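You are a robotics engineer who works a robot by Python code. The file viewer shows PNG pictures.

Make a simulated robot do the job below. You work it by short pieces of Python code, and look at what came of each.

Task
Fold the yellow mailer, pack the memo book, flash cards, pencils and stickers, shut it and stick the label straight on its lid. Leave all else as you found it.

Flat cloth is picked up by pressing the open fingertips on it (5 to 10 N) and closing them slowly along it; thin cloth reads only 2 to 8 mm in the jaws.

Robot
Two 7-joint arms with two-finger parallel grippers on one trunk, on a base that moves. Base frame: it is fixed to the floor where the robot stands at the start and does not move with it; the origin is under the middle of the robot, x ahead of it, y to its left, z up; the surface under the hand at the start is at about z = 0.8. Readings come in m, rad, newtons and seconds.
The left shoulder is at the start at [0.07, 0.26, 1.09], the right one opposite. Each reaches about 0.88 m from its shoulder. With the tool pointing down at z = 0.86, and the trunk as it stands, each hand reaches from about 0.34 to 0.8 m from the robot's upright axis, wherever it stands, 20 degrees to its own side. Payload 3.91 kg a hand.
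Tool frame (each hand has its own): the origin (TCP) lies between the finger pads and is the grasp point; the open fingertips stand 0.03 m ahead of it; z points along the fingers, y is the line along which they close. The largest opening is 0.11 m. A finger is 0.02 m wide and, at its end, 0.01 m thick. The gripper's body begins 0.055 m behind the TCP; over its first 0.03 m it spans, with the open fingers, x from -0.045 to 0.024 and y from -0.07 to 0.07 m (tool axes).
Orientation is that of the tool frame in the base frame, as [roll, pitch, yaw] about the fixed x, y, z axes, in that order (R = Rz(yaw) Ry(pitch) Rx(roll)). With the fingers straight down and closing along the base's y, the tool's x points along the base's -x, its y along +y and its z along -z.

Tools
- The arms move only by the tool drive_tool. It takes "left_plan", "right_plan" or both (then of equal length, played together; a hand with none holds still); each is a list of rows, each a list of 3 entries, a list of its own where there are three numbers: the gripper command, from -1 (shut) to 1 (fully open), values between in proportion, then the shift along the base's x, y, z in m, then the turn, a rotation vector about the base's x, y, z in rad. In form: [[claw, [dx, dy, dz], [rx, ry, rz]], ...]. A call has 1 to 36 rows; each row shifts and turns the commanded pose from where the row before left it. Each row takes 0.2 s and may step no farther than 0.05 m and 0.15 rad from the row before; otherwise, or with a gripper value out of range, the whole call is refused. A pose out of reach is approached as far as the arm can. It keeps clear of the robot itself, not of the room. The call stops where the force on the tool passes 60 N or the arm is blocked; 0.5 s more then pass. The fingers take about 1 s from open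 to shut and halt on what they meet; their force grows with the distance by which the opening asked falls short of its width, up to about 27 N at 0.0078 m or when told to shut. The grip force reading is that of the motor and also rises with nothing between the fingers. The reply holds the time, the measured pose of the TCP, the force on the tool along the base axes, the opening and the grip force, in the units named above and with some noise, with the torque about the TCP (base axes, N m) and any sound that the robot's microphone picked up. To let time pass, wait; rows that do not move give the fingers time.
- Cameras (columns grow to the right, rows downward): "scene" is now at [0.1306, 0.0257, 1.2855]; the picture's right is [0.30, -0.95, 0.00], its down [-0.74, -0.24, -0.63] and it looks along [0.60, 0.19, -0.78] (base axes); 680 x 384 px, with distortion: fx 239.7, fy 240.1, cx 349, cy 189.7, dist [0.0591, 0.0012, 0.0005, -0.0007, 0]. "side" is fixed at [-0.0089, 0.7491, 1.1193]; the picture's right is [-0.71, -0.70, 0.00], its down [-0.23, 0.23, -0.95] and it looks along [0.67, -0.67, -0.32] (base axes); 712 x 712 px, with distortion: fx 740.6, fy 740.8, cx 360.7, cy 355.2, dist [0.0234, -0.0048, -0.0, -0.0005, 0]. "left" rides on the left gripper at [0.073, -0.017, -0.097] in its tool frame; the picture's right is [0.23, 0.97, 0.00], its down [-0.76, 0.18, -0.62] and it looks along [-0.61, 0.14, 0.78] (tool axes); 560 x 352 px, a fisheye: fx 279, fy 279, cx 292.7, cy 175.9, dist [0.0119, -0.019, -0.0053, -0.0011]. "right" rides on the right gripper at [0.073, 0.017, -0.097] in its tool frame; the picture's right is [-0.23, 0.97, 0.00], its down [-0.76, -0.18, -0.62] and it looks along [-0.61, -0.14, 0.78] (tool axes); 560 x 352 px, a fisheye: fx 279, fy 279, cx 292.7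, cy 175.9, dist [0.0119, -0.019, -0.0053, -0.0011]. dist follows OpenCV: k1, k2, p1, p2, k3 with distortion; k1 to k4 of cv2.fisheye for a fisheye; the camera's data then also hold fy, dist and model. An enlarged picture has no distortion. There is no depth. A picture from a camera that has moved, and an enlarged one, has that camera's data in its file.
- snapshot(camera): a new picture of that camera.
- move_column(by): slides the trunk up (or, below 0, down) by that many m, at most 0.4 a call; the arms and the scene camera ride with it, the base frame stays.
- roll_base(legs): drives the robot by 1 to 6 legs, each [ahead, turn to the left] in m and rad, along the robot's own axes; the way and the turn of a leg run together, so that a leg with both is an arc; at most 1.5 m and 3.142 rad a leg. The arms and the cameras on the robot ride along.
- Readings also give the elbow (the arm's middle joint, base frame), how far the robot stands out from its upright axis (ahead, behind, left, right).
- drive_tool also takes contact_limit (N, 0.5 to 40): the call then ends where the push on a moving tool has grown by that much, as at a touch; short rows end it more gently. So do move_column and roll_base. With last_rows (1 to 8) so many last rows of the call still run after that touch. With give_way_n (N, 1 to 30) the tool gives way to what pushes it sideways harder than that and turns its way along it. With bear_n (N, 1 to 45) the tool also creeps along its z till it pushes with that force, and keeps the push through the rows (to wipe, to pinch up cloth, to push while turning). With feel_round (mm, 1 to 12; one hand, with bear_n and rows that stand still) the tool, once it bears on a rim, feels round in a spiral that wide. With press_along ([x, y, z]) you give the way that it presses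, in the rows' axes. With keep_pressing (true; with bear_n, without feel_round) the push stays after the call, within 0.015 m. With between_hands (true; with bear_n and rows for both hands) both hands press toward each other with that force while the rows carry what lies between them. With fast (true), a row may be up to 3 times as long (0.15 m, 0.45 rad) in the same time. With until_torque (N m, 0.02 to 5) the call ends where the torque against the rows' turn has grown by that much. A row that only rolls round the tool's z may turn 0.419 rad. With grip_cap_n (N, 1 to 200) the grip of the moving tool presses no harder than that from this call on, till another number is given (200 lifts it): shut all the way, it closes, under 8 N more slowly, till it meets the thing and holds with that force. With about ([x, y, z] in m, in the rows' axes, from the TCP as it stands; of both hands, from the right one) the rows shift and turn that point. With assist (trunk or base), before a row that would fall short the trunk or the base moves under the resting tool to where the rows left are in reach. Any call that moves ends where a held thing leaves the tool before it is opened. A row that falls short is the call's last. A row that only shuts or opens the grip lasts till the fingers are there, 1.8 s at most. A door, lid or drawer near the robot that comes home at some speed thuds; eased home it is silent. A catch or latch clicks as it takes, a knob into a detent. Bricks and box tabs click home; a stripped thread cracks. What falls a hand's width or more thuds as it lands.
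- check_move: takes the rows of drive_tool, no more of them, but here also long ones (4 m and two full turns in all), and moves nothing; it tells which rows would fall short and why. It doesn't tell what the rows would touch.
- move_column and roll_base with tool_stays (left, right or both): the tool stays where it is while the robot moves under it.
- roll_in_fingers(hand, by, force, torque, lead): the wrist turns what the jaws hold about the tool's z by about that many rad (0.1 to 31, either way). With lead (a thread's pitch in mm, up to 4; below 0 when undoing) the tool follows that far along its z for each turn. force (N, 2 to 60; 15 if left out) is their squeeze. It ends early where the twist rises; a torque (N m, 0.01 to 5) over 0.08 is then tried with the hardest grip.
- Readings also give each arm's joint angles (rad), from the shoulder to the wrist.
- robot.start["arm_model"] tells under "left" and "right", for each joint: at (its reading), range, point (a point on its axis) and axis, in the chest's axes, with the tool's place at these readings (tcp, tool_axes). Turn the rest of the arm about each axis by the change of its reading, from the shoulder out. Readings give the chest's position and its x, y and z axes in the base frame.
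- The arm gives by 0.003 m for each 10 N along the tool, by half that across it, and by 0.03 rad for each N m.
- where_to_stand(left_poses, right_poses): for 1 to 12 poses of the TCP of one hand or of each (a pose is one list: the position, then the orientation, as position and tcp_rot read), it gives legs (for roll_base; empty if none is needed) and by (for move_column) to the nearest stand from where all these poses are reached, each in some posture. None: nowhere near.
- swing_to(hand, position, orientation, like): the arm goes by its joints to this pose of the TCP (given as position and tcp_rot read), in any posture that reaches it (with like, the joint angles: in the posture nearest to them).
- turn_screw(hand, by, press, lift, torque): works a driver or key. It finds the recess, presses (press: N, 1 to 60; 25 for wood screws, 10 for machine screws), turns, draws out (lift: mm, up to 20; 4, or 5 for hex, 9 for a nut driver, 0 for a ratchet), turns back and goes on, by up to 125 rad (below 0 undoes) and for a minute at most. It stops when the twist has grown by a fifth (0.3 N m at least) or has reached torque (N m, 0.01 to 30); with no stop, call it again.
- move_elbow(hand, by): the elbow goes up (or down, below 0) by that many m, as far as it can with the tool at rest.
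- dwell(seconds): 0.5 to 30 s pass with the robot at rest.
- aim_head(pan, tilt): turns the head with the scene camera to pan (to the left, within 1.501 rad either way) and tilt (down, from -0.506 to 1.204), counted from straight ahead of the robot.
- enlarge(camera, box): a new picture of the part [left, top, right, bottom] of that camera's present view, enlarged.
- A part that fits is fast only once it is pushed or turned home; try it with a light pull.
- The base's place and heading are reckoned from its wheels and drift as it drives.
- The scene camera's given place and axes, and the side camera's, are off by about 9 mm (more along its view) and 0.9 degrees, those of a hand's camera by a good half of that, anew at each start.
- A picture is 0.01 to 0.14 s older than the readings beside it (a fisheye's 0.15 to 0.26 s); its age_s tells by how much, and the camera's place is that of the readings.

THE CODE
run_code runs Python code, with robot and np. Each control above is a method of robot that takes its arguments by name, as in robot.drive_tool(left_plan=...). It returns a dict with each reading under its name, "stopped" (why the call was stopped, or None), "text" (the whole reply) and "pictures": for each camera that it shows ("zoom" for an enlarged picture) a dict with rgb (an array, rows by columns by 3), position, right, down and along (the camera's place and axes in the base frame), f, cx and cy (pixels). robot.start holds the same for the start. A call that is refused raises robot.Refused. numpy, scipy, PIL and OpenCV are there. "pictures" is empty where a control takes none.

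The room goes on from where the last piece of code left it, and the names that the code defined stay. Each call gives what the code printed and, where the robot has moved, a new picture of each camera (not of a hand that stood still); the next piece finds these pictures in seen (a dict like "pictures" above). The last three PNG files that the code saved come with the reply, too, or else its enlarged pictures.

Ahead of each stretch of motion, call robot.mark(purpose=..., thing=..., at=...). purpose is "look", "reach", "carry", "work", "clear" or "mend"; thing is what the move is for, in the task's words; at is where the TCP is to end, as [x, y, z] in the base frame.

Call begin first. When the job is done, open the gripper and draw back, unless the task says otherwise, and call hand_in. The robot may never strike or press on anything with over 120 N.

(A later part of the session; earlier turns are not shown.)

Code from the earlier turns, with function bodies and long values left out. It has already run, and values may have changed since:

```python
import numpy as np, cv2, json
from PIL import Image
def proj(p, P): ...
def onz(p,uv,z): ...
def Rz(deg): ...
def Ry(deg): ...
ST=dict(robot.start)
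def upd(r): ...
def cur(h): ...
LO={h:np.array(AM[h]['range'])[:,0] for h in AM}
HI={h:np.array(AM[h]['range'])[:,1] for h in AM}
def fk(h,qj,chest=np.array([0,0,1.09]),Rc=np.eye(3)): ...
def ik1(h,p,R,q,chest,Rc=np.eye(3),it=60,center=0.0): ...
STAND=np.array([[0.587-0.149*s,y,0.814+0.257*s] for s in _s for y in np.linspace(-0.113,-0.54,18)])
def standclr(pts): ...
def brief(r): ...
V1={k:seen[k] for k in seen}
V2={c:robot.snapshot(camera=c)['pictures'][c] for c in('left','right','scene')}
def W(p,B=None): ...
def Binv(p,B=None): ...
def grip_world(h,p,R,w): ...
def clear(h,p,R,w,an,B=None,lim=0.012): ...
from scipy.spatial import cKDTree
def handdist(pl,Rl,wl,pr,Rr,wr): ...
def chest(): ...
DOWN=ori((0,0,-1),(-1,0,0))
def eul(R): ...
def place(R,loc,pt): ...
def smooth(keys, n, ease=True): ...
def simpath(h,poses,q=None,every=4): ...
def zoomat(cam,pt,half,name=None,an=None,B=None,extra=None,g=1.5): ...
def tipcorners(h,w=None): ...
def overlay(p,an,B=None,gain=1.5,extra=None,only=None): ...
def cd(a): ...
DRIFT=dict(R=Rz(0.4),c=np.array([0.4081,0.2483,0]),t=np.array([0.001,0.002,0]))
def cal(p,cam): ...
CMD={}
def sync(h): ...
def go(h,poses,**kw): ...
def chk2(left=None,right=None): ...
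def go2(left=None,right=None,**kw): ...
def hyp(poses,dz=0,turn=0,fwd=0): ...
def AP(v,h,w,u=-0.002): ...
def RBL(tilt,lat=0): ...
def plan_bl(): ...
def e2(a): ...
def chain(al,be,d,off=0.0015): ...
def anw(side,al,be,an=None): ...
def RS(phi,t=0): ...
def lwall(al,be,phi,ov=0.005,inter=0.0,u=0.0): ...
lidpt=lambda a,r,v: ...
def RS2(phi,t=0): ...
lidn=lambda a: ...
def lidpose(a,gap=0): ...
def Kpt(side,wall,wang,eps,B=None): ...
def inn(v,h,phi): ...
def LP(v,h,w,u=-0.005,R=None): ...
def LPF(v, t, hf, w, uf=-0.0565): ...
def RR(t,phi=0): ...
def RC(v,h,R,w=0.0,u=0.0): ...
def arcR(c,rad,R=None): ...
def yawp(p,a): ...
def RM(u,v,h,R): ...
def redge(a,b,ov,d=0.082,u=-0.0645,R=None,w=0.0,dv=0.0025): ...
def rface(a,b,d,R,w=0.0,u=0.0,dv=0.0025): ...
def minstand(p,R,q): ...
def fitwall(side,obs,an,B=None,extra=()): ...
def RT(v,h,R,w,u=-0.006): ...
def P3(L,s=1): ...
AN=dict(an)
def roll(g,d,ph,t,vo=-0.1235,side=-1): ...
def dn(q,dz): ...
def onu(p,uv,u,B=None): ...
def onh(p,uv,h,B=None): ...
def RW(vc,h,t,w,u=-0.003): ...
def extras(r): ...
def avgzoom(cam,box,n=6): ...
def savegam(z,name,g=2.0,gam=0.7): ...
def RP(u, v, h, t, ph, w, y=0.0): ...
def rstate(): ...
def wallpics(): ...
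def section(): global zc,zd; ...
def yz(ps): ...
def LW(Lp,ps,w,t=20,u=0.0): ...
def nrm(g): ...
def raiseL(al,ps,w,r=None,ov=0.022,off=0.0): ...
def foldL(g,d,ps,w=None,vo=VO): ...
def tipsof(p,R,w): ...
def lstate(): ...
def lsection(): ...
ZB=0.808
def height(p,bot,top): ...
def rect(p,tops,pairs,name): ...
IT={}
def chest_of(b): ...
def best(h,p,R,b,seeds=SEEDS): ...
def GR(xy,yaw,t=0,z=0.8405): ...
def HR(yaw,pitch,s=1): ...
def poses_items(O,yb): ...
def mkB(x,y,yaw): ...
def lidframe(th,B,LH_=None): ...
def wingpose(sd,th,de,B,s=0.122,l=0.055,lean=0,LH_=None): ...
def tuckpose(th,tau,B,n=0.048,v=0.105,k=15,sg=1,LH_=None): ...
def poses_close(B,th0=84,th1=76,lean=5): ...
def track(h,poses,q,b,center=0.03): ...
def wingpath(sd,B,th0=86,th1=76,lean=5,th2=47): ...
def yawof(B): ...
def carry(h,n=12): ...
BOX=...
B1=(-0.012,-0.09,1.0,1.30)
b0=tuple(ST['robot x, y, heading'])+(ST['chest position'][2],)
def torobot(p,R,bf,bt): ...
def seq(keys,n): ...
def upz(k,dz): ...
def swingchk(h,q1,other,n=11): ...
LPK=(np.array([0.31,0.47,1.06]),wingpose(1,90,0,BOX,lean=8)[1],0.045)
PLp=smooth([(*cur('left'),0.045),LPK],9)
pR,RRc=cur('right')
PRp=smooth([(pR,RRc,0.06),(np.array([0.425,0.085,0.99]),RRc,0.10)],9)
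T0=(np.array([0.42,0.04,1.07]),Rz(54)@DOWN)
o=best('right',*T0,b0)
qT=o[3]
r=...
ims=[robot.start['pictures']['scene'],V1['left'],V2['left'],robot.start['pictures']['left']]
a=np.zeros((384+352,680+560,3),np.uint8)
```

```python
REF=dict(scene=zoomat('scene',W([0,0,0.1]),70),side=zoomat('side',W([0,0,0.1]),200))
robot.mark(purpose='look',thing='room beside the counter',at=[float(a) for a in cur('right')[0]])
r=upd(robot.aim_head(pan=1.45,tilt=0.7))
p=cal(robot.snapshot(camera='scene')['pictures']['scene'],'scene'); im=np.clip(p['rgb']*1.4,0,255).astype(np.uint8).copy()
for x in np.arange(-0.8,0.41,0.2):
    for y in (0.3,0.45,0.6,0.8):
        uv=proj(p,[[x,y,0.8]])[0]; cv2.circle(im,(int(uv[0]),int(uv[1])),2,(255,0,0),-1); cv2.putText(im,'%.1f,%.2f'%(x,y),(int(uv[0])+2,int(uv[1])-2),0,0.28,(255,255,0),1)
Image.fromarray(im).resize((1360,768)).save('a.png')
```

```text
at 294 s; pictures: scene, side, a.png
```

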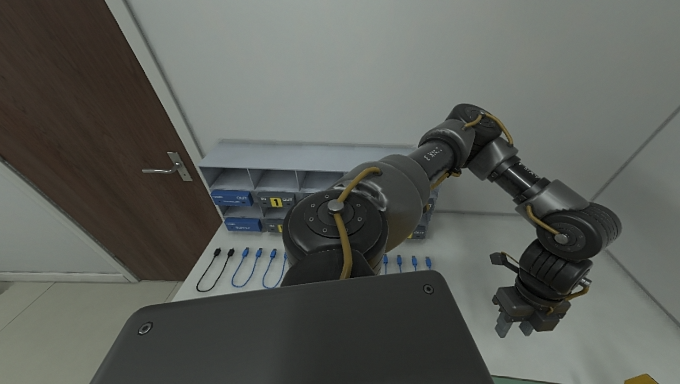

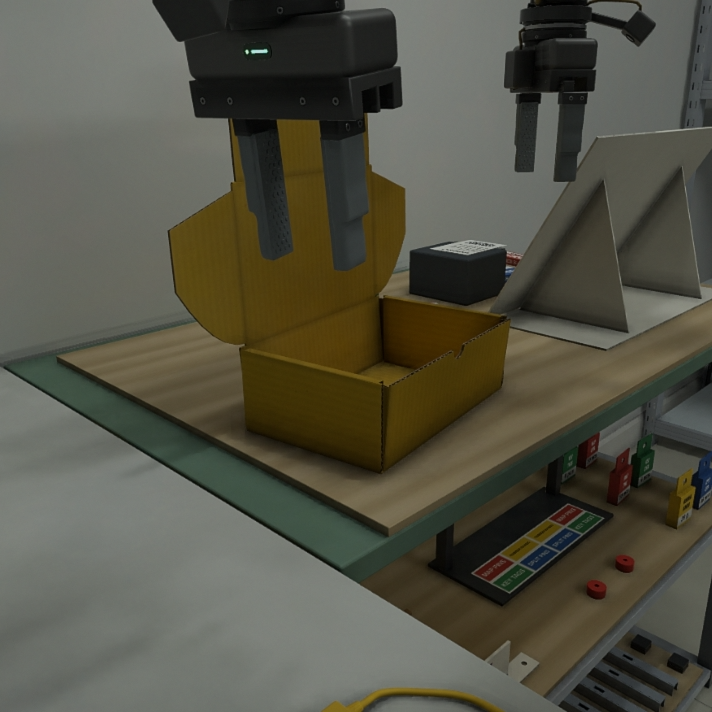

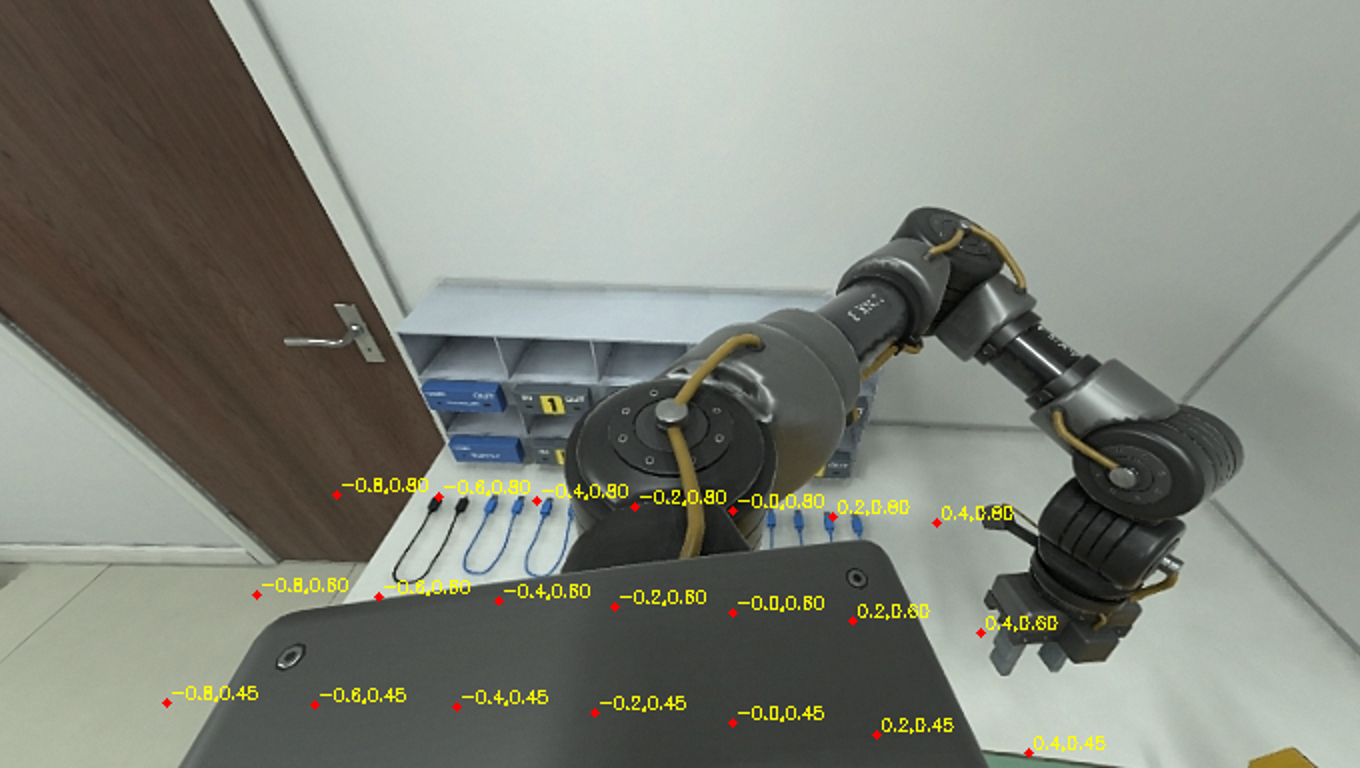

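```python
robot.mark(purpose='reach',thing='memo book',at=[0.836,-0.055,0.84])
r=upd(robot.roll_base(legs=[[0,1.694],[-0.211,0],[0,-0.881]])); CMD['left']=CMD['right']=None; brief(r); print(extras(r))
if r['stopped'] is None:
    r=upd(robot.move_column(by=-0.11)); brief(r)
    r=upd(robot.aim_head(pan=-1.0,tilt=0.8))
```

```text
stopped: None
left [0.0203 0.4305 1.0592] rot [3.141 0.139 2.49 ] F [-0.5, 1.0, -0.9] T [-0.03, 0.03, -0.03] open 0.0445 gf 0.0
    q [1.536, 0.815, -1.871, 1.993, -1.154, -0.096, 1.126] elbow [-0.23, 0.489, 1.3918]
right [0.3931 0.1888 1.0696] rot [ 3.139 -0.003 -1.456] F [-0.1, -0.1, 0.0] T [-0.01, -0.01, 0.03] open 0.1001 gf 0.0
    q [1.635, 0.389, -1.969, 1.869, -1.194, -0.049, 2.283] elbow [0.5384, 0.0241, 1.4248]
t 302.1 base [-0.0241, -0.0994, 0.937] chest [-0.0217, -0.0977, 1.4136]
[('stopped', None), ('clock', 302.1)]
stopped: None
left [0.0204 0.4298 0.9504] rot [3.139 0.139 2.491] F [-0.3, -0.7, 0.1] T [-0.03, 0.01, 0.01] open 0.0445 gf 0.1
    q [1.541, 0.817, -1.871, 1.998, -1.157, -0.093, 1.129] elbow [-0.2301, 0.4851, 1.2809]
right [0.3949 0.1889 0.9607] rot [ 3.139 -0.001 -1.456] F [-0.2, 0.6, -0.4] T [0.0, 0.0, 0.0] open 0.1001 gf 0.0
    q [1.639, 0.389, -1.969, 1.871, -1.196, -0.045, 2.285] elbow [0.5359, 0.0255, 1.3117]
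t 304.0 base [-0.0241, -0.0994, 0.939] chest [-0.0207, -0.0994, 1.3013]
at 307 s; pictures: scene, right, left, side
```

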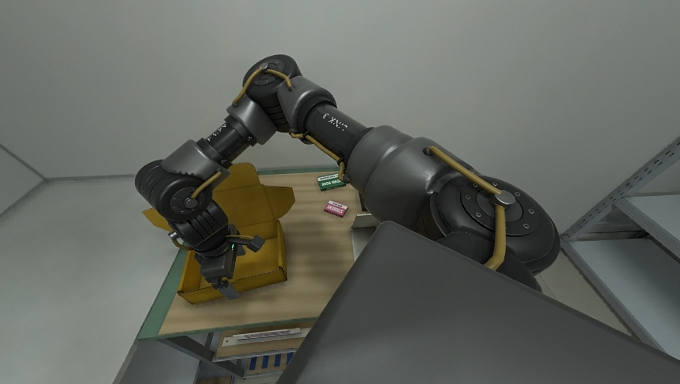

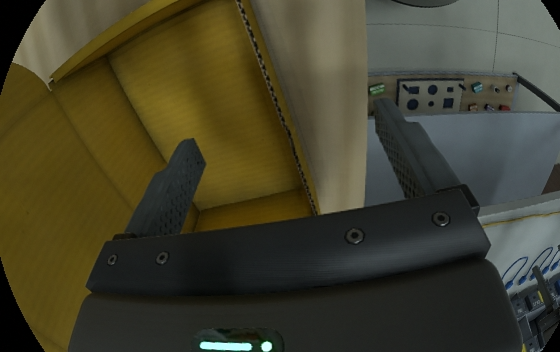

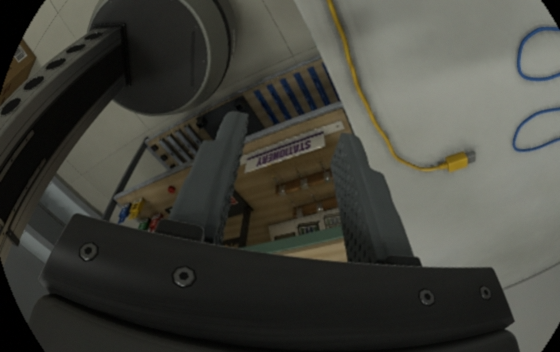

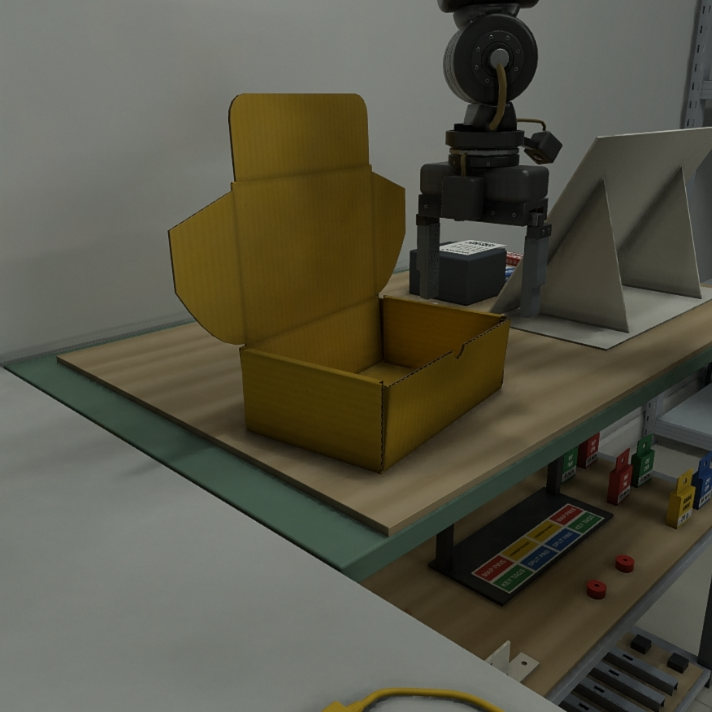

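```python
za=cal(avgzoom('scene',[295,165,375,225],4),'scene'); savegam(za,'a.png',1.3,0.9)
zb=cal(avgzoom('scene',[140,215,320,345],4),'scene'); savegam(zb,'b.png',1.4,0.9)
zc=cal(avgzoom('right',[30,0,350,240],3),'right'); savegam(zc,'c.png',1.6,0.8)
print(DRIFT)
```

```text
{'R': array([[ 1.   , -0.007,  0.   ],
       [ 0.007,  1.   ,  0.   ],
       [ 0.   ,  0.   ,  1.   ]]), 'c': array([0.4081, 0.2483, 0.    ]), 't': array([0.001, 0.002, 0.   ])}
at 307 s; pictures: a.png, b.png, c.png
```

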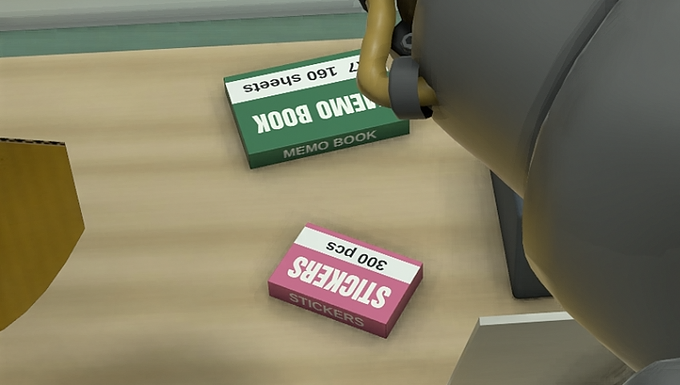

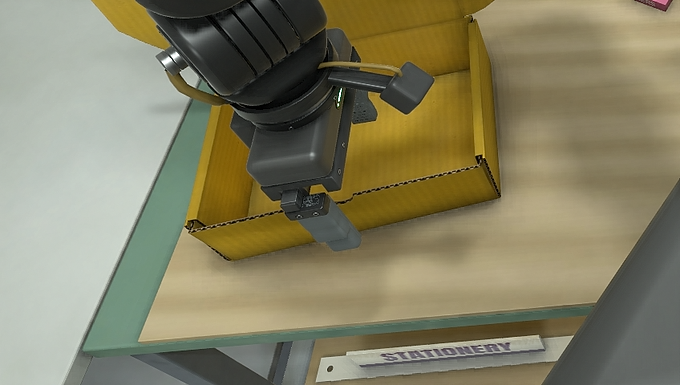

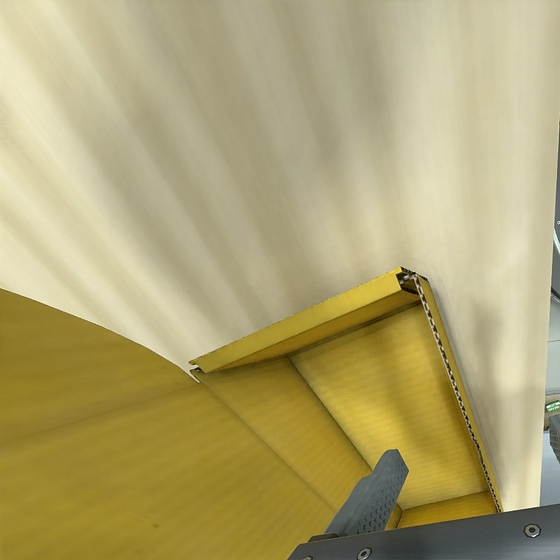

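```python
new=np.array([onz(za,p,0.8215) for p in [(306,223),(423,263),(387,324),(268,281),(223,77),(248,155)]]+[onz(zb,p,0.808) for p in [(230,261),(500,196)]])
old=np.vstack([IT['stick'],IT['memo'][[0,3]],W([[-0.0815,0.1215,0],[-0.0815,-0.1235,0]])])
def rigid2(a,b):
    ca,cb=a[:,:2].mean(0),b[:,:2].mean(0); A,Bm=a[:,:2]-ca,b[:,:2]-cb
    an=np.degrees(np.arctan2((A[:,0]*Bm[:,1]-A[:,1]*Bm[:,0]).sum(),(A*Bm).sum())); R=Rz(an); t=np.r_[cb-R[:2,:2]@ca,0]
    return R,t,an,((a@R.T+t-b)[:,:2]*1000).round(1)
print(((new-old)[:,:2]*1000).round(1)); Rd,td,an_,res=rigid2(old,new); print(an_,td,res)
print('hand cam: right wall top outer corners',Binv(onz(zc,(400,266),0.8935)).round(4),Binv(onz(zc,(190,362),0.8935)).round(4),'floor back-right',Binv(onz(zc,(288,356),0.8112)).round(4))
print('stand corner',onz(za,(479,318),1.071),'board corner',onz(zb,(138,341),0.808))
```

```text
[[ 3.5  7.5]
 [ 2.1  9.1]
 [ 2.   7.4]
 [ 2.1  7.6]
 [-1.   9.9]
 [-1.9  8.3]
 [ 5.7  3.1]
 [ 7.6  2.7]]
0.23142534686064278 [0.0026 0.0043 0.    ] [[-0.7 -0.2]
 [ 1.  -1.9]
 [ 1.  -0.4]
 [ 0.6 -0.6]
 [ 3.6 -2.1]
 [ 4.5 -0.8]
 [-4.5  2.8]
 [-5.3  3.3]]
hand cam: right wall top outer corners [-0.0805 -0.1194  0.0823] [ 0.0768 -0.1148  0.0823] floor back-right [ 0.0744 -0.1037  0.    ]
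stand corner [ 0.4483 -0.1054  1.071 ] board corner [0.3219 0.391  0.808 ]
at 307 s; pictures: none, as the robot has not moved
```

```python
BOX_B0=dict(BOX); BOX=dict(O=W([-0.001,0.007,0]),R=Rz(0.8)@BOX['R']); STAND=STAND+[0.004,0.007,0]
def GP(xy,yaw,ztip,w,t=0): R=Rz(yaw)@Ry(-t)@DOWN; return (place(R,[0.01 if t>0 else 0,0,0.03],[xy[0],xy[1],ztip]),R,w)
def pathchk(P,h='right',an=None,lim=0.025,extra=None):
    ch,Rc=chest(); q=np.array(ST[h+'_joint angles']); m=[9,9,9,0]; cl={}; tr=cKDTree(STAND)
    for i,(p,R,w) in enumerate(P):
        e,q,pts=ik1(h,p,R,q,ch,Rc,it=25,center=0.01); X=np.vstack(list(grip_world(h,p,R,w).values()))
        m=[min(m[0],standclr(pts)),min(m[1],tr.query(X)[0].min()),min(m[2],np.minimum(q-LO[h],HI[h]-q).min()),max(m[3],e)]
        for k,v in clear(h,p,R,w,an or AN,lim=lim).items():
            if not k.endswith(':z'): cl[k]=min(cl.get(k,(99,0)),(v,i))
    print('arm-stand,hand-stand,joint margin,err',np.round(m,3),'q',q.round(2),'elb',pts[3].round(2),cl)
MEMO=(0.835,-0.046,103.3)
p0,R0=cur('right'); sync('right')
keys=[(p0,R0,0.10),GP((0.49,0.04),98,0.935,0.10),GP((0.585,-0.03),100,0.93,0.10),GP((0.72,-0.045),102,0.92,0.10),GP((0.815,-0.047),103.3,0.875,0.102)]
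P=smooth(keys,14); pathchk(P); print(chk2(right=P+[GP(MEMO[:2],MEMO[2],0.84,0.102),GP(MEMO[:2],MEMO[2],0.811,0.102)]))
```

```text
arm-stand,hand-stand,joint margin,err [0.142 0.045 0.252 0.   ] q [ 1.45  0.84 -2.12  0.65 -1.08  0.44  0.65] elb [ 0.6  -0.14  1.25] {'body:dR': (21, 5)}
every row is in reach
at 307 s; pictures: scene, side
```

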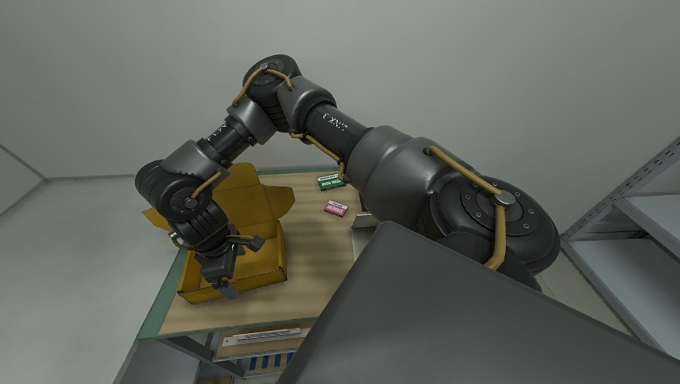

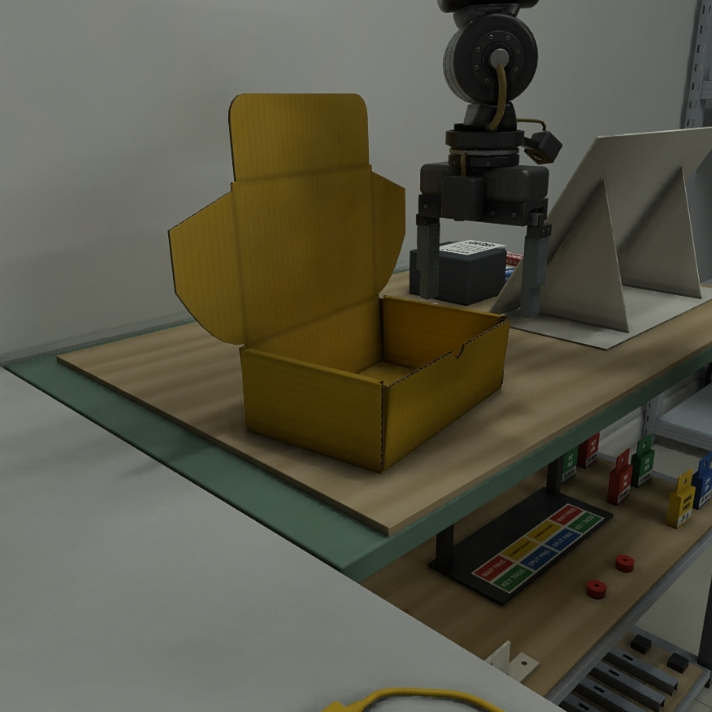

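```python
keys=[(p0,R0,0.10),GP((0.485,0.035),98,0.935,0.10),GP((0.585,-0.038),100,0.93,0.10),GP((0.72,-0.05),102,0.92,0.10),GP((0.825,-0.047),103.3,0.865,0.102)]
P=smooth(keys,15); pathchk(P)
robot.mark(purpose='reach',thing='memo book',at=[0.835,-0.046,0.841])
r=go('right',P); print(extras(r))
zc=cal(avgzoom('right',[140,0,440,220],3),'right'); savegam(zc,'a.png',1.3,0.9)
```

```text
arm-stand,hand-stand,joint margin,err [0.133 0.036 0.248 0.   ] q [ 1.39  0.76 -2.2   0.47 -1.05  0.58  0.62] elb [ 0.59 -0.11  1.23] {}
stopped: None
right [ 0.8269 -0.0462  0.8922] err mm [ 1.9  0.8 -2.8] rot err [ 0.1 -0.1  0.2] open 0.1023 gf 0.0
   left F [0.2, 1.2, 0.7] T [0.01, 0.01, 0.0] q [ 1.55  0.82 -1.88  2.   -1.15 -0.09  1.13] elb [-0.23  0.49  1.29] 
   right F [0.2, -0.7, 0.5] T [0.0, 0.02, 0.0] q [ 1.42  0.77 -2.29  0.53 -0.96  0.61  0.7 ] elb [ 0.6  -0.12  1.24] 
[('stopped', None), ('clock', 310.9), ('ok', True)]
at 311 s; pictures: scene, right, side, a.png
```

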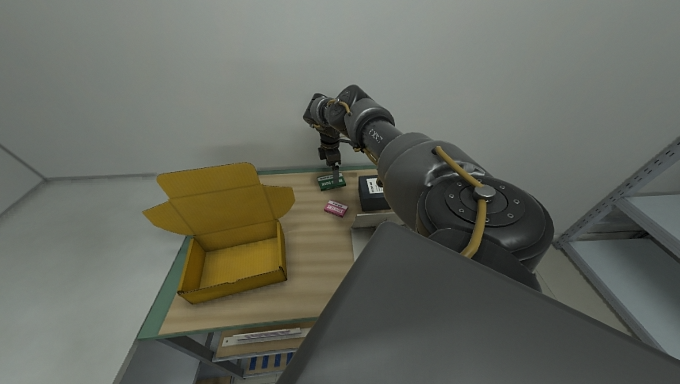

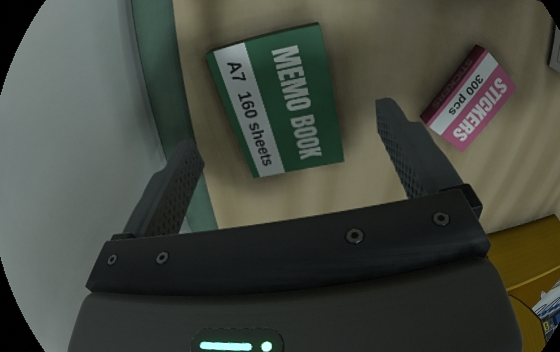

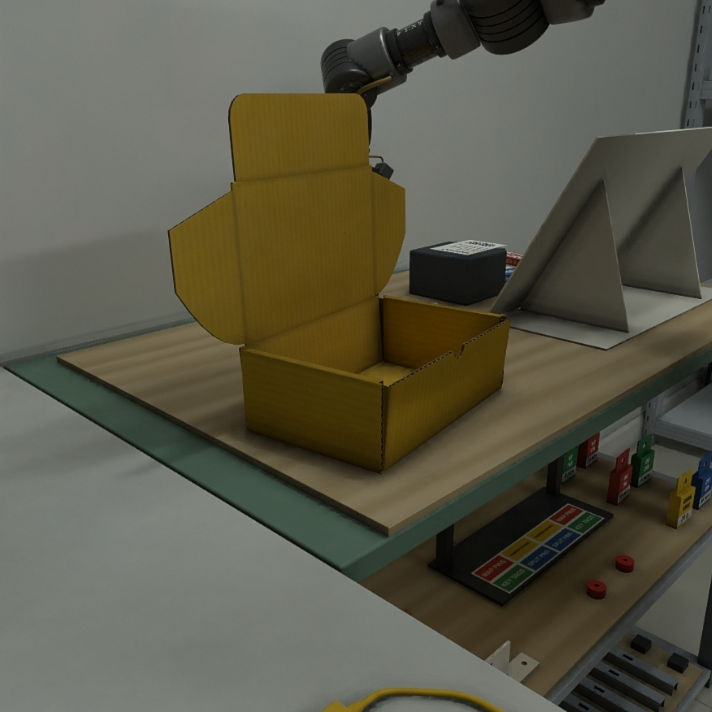

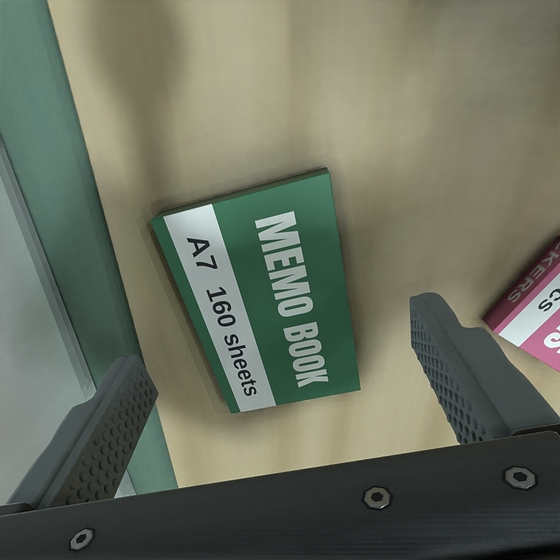

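```python
def rect2(p,tops,H,name):
    C=np.array([onz(p,t,ZB+H) for t in tops]); e=[C[(i+1)%len(C)]-C[i] for i in range(len(C))]
    print(name,'centre',C.mean(0).round(4),'sides',[round(float(np.linalg.norm(x)),4) for x in e],'dirs',[round(float(np.degrees(np.arctan2(x[1],x[0]))),1) for x in e]); return C
C=rect2(zc,[(150,221),(330,173),(360,390),(231,413)],0.013,'memo')
pr=cal(seen['right'],'right'); Cs=rect2(pr,[(489,53),(520,91),(463,151),(425,125)],0.0135,'stickers')
zb=cal(avgzoom('scene',[135,155,315,315],4),'scene'); 
Image.fromarray(overlay(zb,AN,BOX,1.3)).save('a.png')
zc2=cal(avgzoom('right',[190,10,350,190],3),'right'); savegam(zc2,'b.png',1.3,0.9)
```

```text
memo centre [ 0.8265 -0.0376  0.821 ] sides [0.0745, 0.1051, 0.0735, 0.1043] dirs [-165.3, 104.5, 14.1, -75.0]
stickers centre [ 0.6757 -0.0548  0.8215] sides [0.0518, 0.0759, 0.0501, 0.077] dirs [153.6, 57.1, -24.9, -121.5]
at 311 s; pictures: a.png, b.png
```

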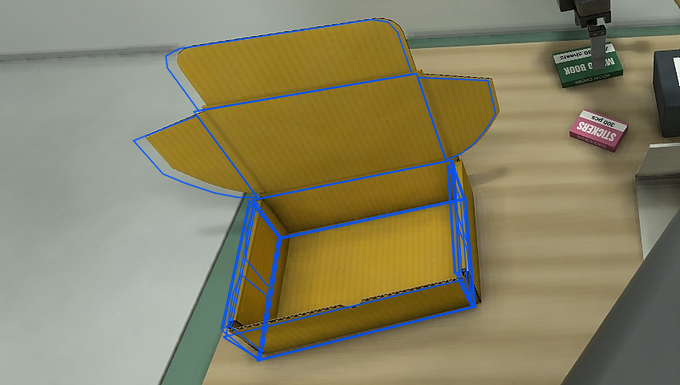

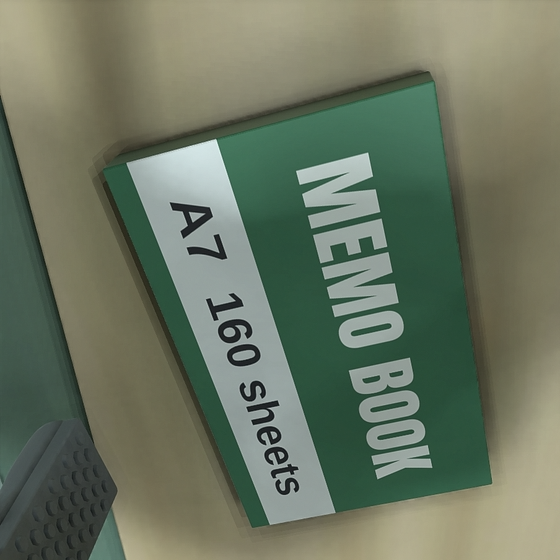

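```python
MEMO=(0.8255,-0.038,104.5)
tg=GP(MEMO[:2],MEMO[2],0.8128,0.094)
P=smooth([(*CMD['right'],0.102),GP(MEMO[:2],MEMO[2],0.835,0.10),tg],5)
print(chk2(right=P))
robot.mark(purpose='reach',thing='memo book',at=[float(a) for a in tg[0]])
r=go('right',P); print('tips z',tipcorners('right')[:,2].min().round(4))
if abs(r['right_ft_force'][2])<8:
    r=go('right',[(tg[0],tg[1],0.055)]*3,grip_cap_n=20); print(extras(r))
```

```text
every row is in reach
stopped: None
right [ 0.8255 -0.0369  0.8435] err mm [0.  1.1 0.7] rot err [-0.1  0.2  0.2] open 0.0942 gf 0.0
   left F [-0.8, -0.2, -0.8] T [-0.01, -0.04, 0.0] q [ 1.55  0.82 -1.88  2.   -1.15 -0.09  1.13] elb [-0.23  0.49  1.29] 
   right F [-0.2, -0.1, -0.1] T [-0.03, -0.04, 0.0] q [ 1.24  0.64 -2.48  0.29 -0.72  0.86  0.88] elb [ 0.57 -0.09  1.18] 
tips z 0.8133
stopped: None
right [ 0.8271 -0.0369  0.842 ] err mm [ 1.6  1.1 -0.8] rot err [-0.1  0.2  0.2] open 0.0735 gf 17.8
   left F [-0.04, 0.09, -0.06] T [0.03, -0.01, 0.01] q [ 1.55  0.82 -1.88  2.   -1.15 -0.09  1.13] elb [-0.23  0.49  1.29] 
   right F [-0.27, 0.2, 0.29] T [0.02, -0.04, 0.03] q [ 1.24  0.64 -2.48  0.29 -0.71  0.86  0.88] elb [ 0.57 -0.09  1.18] 
[('stopped', None), ('clock', 315.0), ('ok', True)]
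at 315 s; pictures: scene, right, side
```

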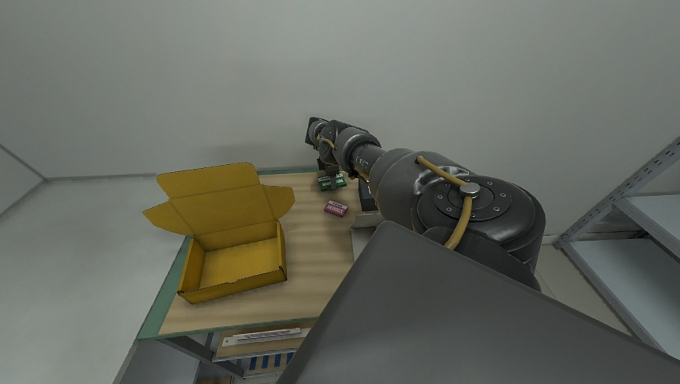

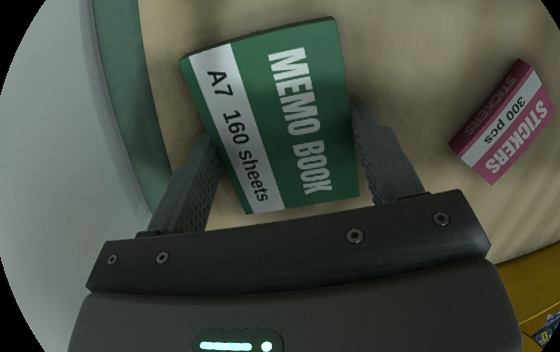

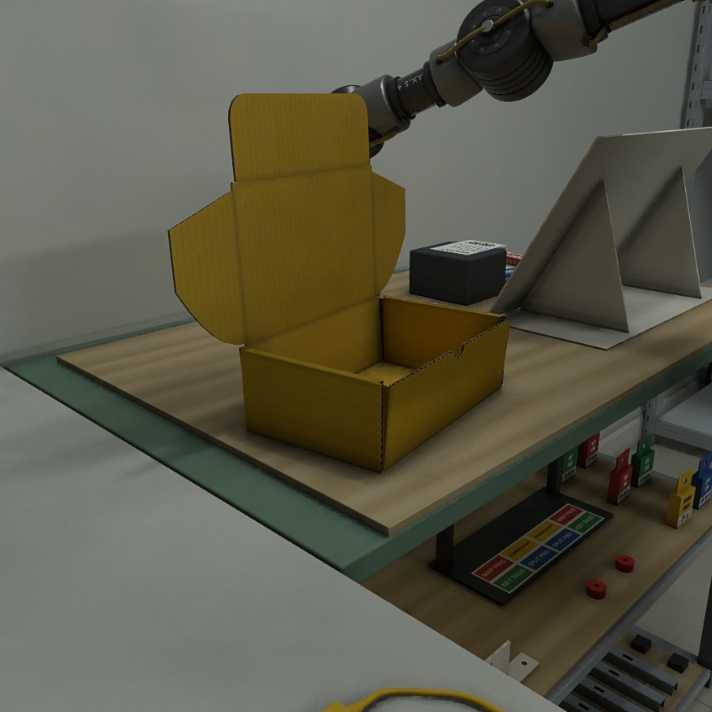

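```python
def BP(u,v,htip,w,t=0): X=W([u,v,htip]); return GP(X[:2],yawof(BOX)+90,X[2],w,t)
w=0.055
keys=[(*CMD['right'],w),GP((0.818,-0.04),104.5,0.86,w),GP((0.72,-0.05),102,0.92,w),GP((0.585,-0.038),100,0.93,w),GP((0.485,0.035),100,0.935,w),BP(-0.012,-0.07,0.122,w),BP(-0.006,-0.005,0.108,w)]
P=smooth(keys,20); pathchk(P); print(chk2(right=P))
robot.mark(purpose='carry',thing='memo book',at=[float(a) for a in BP(0,0,0.004,w)[0]])
r=go('right',P); print(extras(r))
zc=cal(avgzoom('right',[60,0,500,260],3),'right'); Image.fromarray(overlay(zc,AN,BOX,1.5)).save('a.png')
z1=zoomat('side',W([0,0,0.12]),150); savegam(z1,'b.png',1.8,0.8)
```

```text
arm-stand,hand-stand,joint margin,err [0.128 0.031 0.114 0.   ] q [ 1.57  0.41 -1.9   1.52 -1.24  0.02  1.86] elb [0.54 0.02 1.29] {'body:lid': (24, 19)}
every row is in reach
stopped: None
right [0.4735 0.2257 0.9484] err mm [ 0.7 -3.  -0.8] rot err [ 0.1 -0.3 -0. ] open 0.0735 gf 17.6
   left F [0.1, 0.2, 0.0] T [-0.03, -0.01, -0.02] q [ 1.55  0.82 -1.88  2.   -1.15 -0.09  1.13] elb [-0.23  0.49  1.28] 
   right F [0.7, -0.6, -0.8] T [-0.03, -0.01, -0.01] q [ 1.61  0.42 -1.96  1.55 -1.19  0.04  1.89] elb [0.54 0.02 1.3 ] 
[('stopped', None), ('clock', 319.5), ('ok', True)]
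at 319 s; pictures: scene, right, side, a.png, b.png
```

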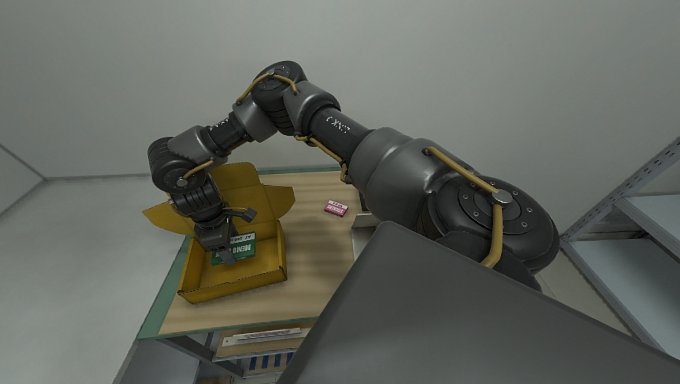

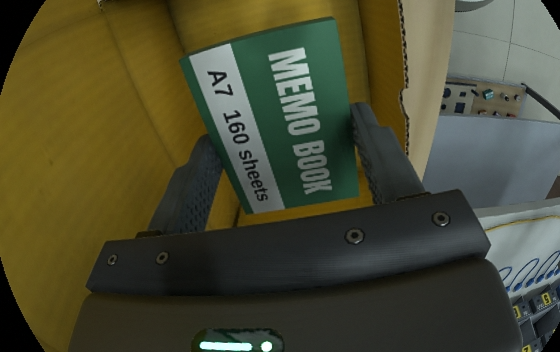

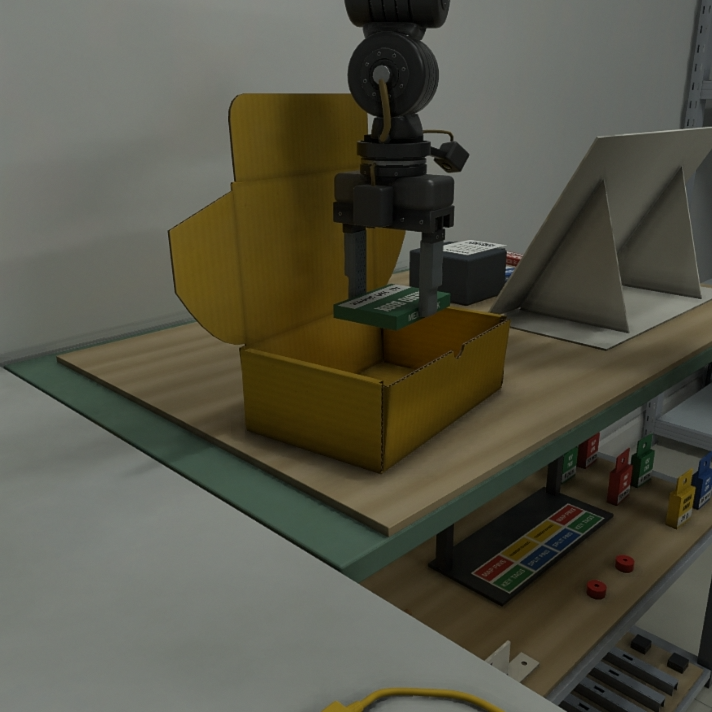

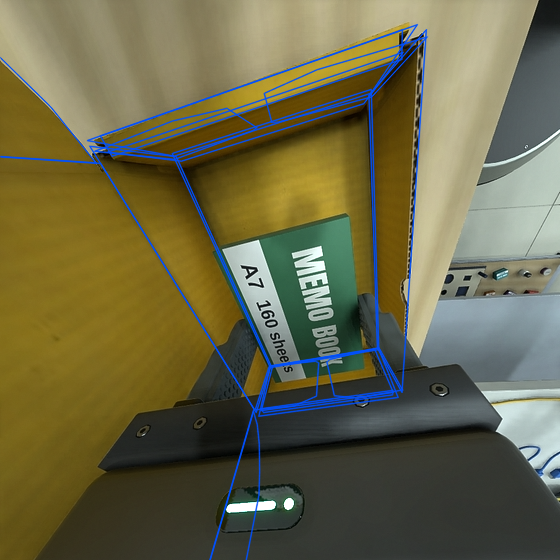

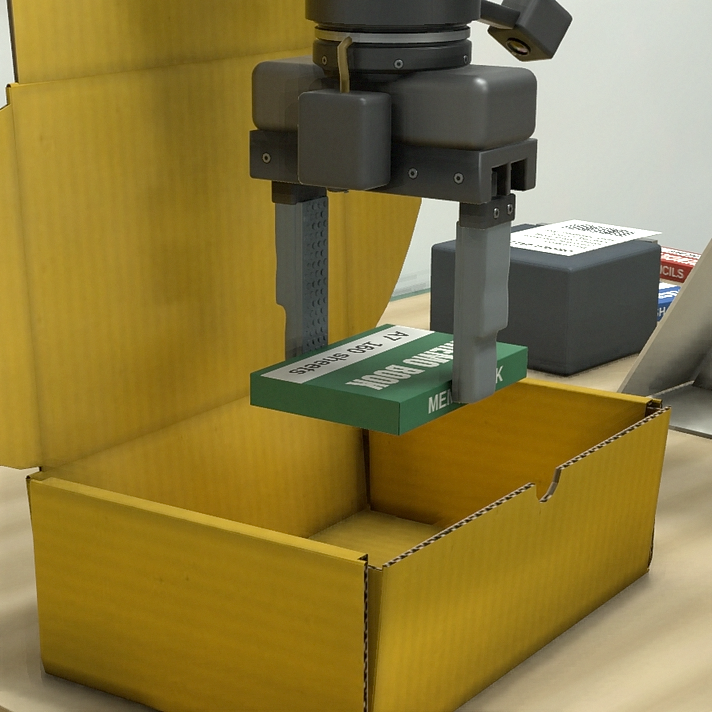

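```python
tg=BP(0.0,0.003,0.0035,w)
P=smooth([(*CMD['right'],w),BP(-0.001,0.002,0.05,w),tg],7); pathchk(P,lim=0.012); print(chk2(right=P))
r=go('right',P+[tg]); print('tips h',Binv(tipcorners('right'))[:,2].min().round(4))
```

```text
arm-stand,hand-stand,joint margin,err [0.191 0.226 0.285 0.   ] q [ 1.39  0.33 -1.98  1.27 -1.08 -0.03  1.72] elb [0.52 0.04 1.22] {'f+:base': (3, 6), 'f-:base': (3, 6)}
every row is in reach
stopped: None
right [0.4777 0.2338 0.846 ] err mm [ 0.5 -3.9  1.3] rot err [ 0.1 -0.1 -0.2] open 0.0736 gf 18.4
   left F [0.3, -0.3, 0.9] T [-0.01, 0.03, -0.03] q [ 1.54  0.81 -1.89  1.99 -1.14 -0.1   1.12] elb [-0.23  0.49  1.29] 
   right F [0.4, 0.3, 1.1] T [-0.07, -0.03, 0.05] q [ 1.41  0.33 -2.03  1.29 -1.04 -0.01  1.74] elb [0.52 0.04 1.23] 
tips h 0.0047
at 321 s; pictures: scene, right, side
```

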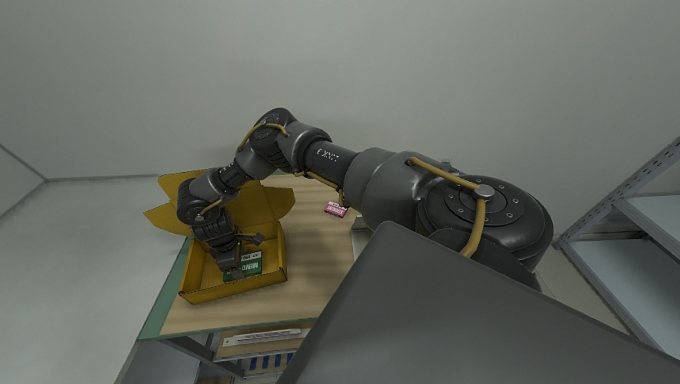

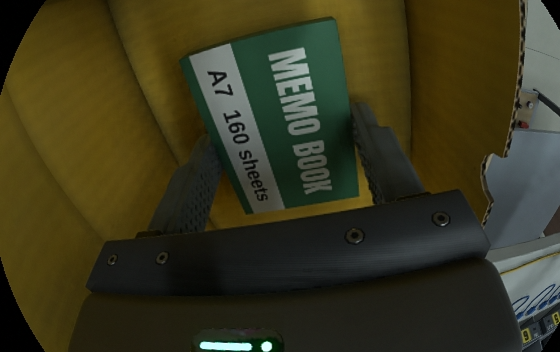

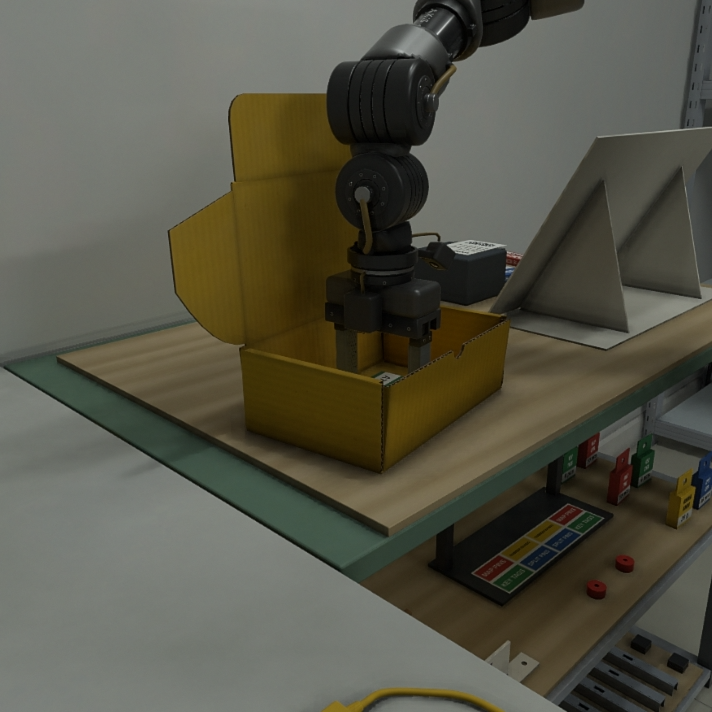

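```python
w=0.088; p0,R0=CMD['right']
out=[(p0,R0,w),BP(-0.001,0.002,0.05,w),BP(-0.006,-0.015,0.104,w),BP(-0.012,-0.075,0.12,w),GP((0.485,0.035),99,0.932,w),GP((0.585,-0.038),96,0.93,w)]
keys=out+[GP((0.69,-0.10),90,0.93,w),GP((0.728,-0.22),83,0.925,w),GP((0.733,-0.33),79,0.912,0.085),GP((0.733,-0.352),79,0.888,0.085)]
P=[(p0,R0,w)]*2+smooth(keys,26); pathchk(P,lim=0.02); print(chk2(right=P))
robot.mark(purpose='clear',thing='memo book',at=[float(a) for a in out[2][0]])
r=go('right',P[:2])
robot.mark(purpose='reach',thing='flash cards',at=[0.733,-0.35,0.841])
r=go('right',P[2:]); print(extras(r))
zc=cal(avgzoom('right',[160,0,420,240],3),'right'); savegam(zc,'a.png',1.2,0.9)
```

```text
arm-stand,hand-stand,joint margin,err [0.133 0.029 0.211 0.   ] q [ 1.4   1.65 -1.94  1.31 -1.05  0.15  0.82] elb [ 0.54 -0.42  1.29] {'f+:base': (3, 0), 'f+:F': (19, 0), 'f-:base': (3, 0), 'f-:B': (18, 0), 'f-:lid': (19, 0), 'body:F': (17, 0), 'body:B': (16, 0), 'body:lid': (15, 0)}
every row is in reach
stopped: None
right [0.4776 0.2352 0.8446] err mm [ 0.4 -2.5 -0.1] rot err [ 0.  -0.2 -0.2] open 0.0884 gf 0.1
   left F [-0.08, -0.06, 0.12] T [0.03, 0.03, 0.0] q [ 1.54  0.81 -1.89  1.99 -1.14 -0.1   1.12] elb [-0.23  0.49  1.29] 
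   right F [0.5, 0.46, 0.71] T [-0.03, -0.03, -0.02] q [ 1.4   0.33 -2.03  1.28 -1.04 -0.01  1.74] elb [0.52 0.04 1.23] 
stopped: None
right [ 0.7318 -0.3544  0.9173] err mm [-1.2 -2.4 -0.7] rot err [ 0.  -0.2 -0. ] open 0.0854 gf 0.1
   left F [-0.5, 0.0, 0.3] T [0.01, -0.01, -0.01] q [ 1.55  0.82 -1.88  2.   -1.15 -0.09  1.13] elb [-0.23  0.49  1.29] 
   right F [-0.2, 0.3, -0.4] T [-0.03, 0.01, 0.03] q [ 1.66  1.67 -2.13  1.3  -1.11  0.11  0.79] elb [ 0.53 -0.43  1.28] 
[('stopped', None), ('clock', 327.8), ('ok', True)]
at 328 s; pictures: scene, right, side, a.png
```

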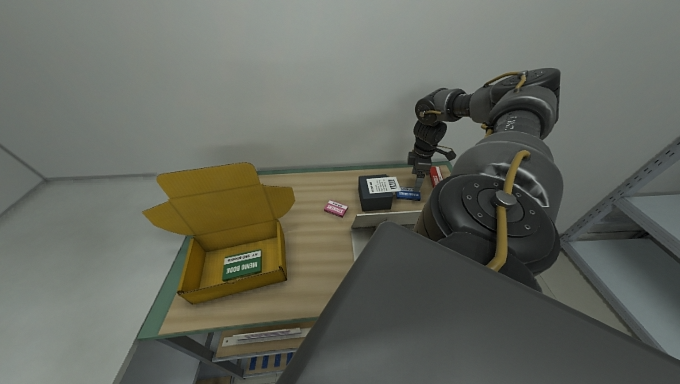

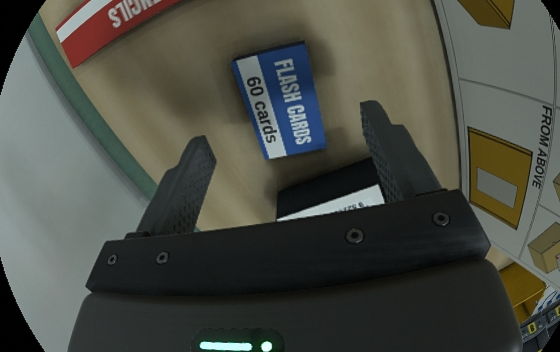

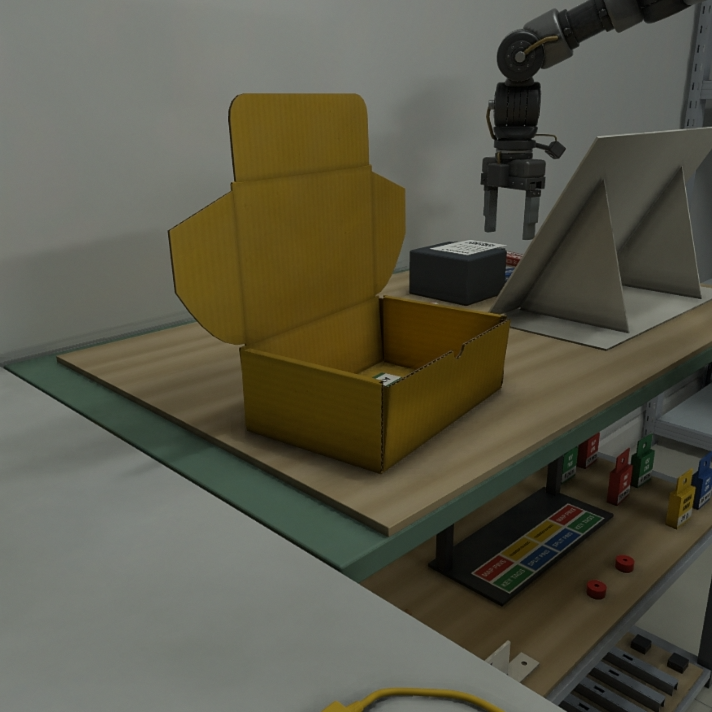

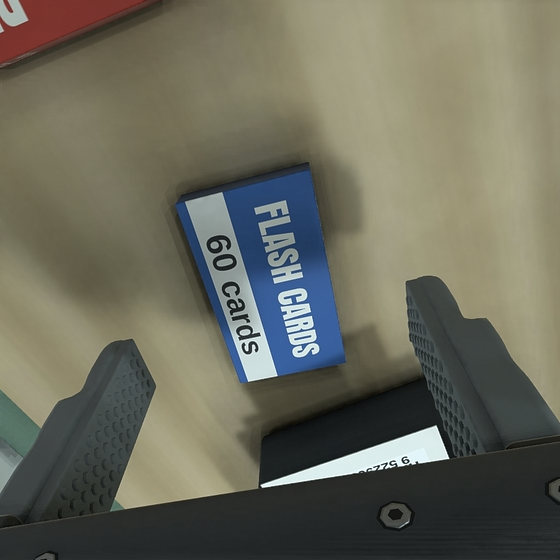

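```python
C=rect2(zc,[(176,204),(311,170),(345,363),(241,383)],0.016,'flash')
zprint=cal(avgzoom('right',[440,100,560,260],8),'right'); savegam(zprint,'a.png',1.5,0.9)
zprint2=cal(avgzoom('right',[450,0,560,120],8),'right'); savegam(zprint2,'b.png',1.5,0.9)
zpen=cal(avgzoom('right',[50,0,230,100],3),'right'); savegam(zpen,'c.png',1.3,0.9)
print('label edge',onz(zc,(436,426),0.8795).round(4),onz(zc,(262,485),0.8795).round(4))
zlabS=cal(avgzoom('scene',[350,165,450,215],4),'scene')
```

```text
flash centre [ 0.7381 -0.3414  0.824 ] sides [0.0537, 0.0879, 0.0529, 0.0879] dirs [169.8, 79.6, -10.1, -99.9]
label edge [ 0.6902 -0.2884  0.8795] [ 0.7663 -0.2846  0.8795]
at 328 s; pictures: a.png, b.png, c.png
```

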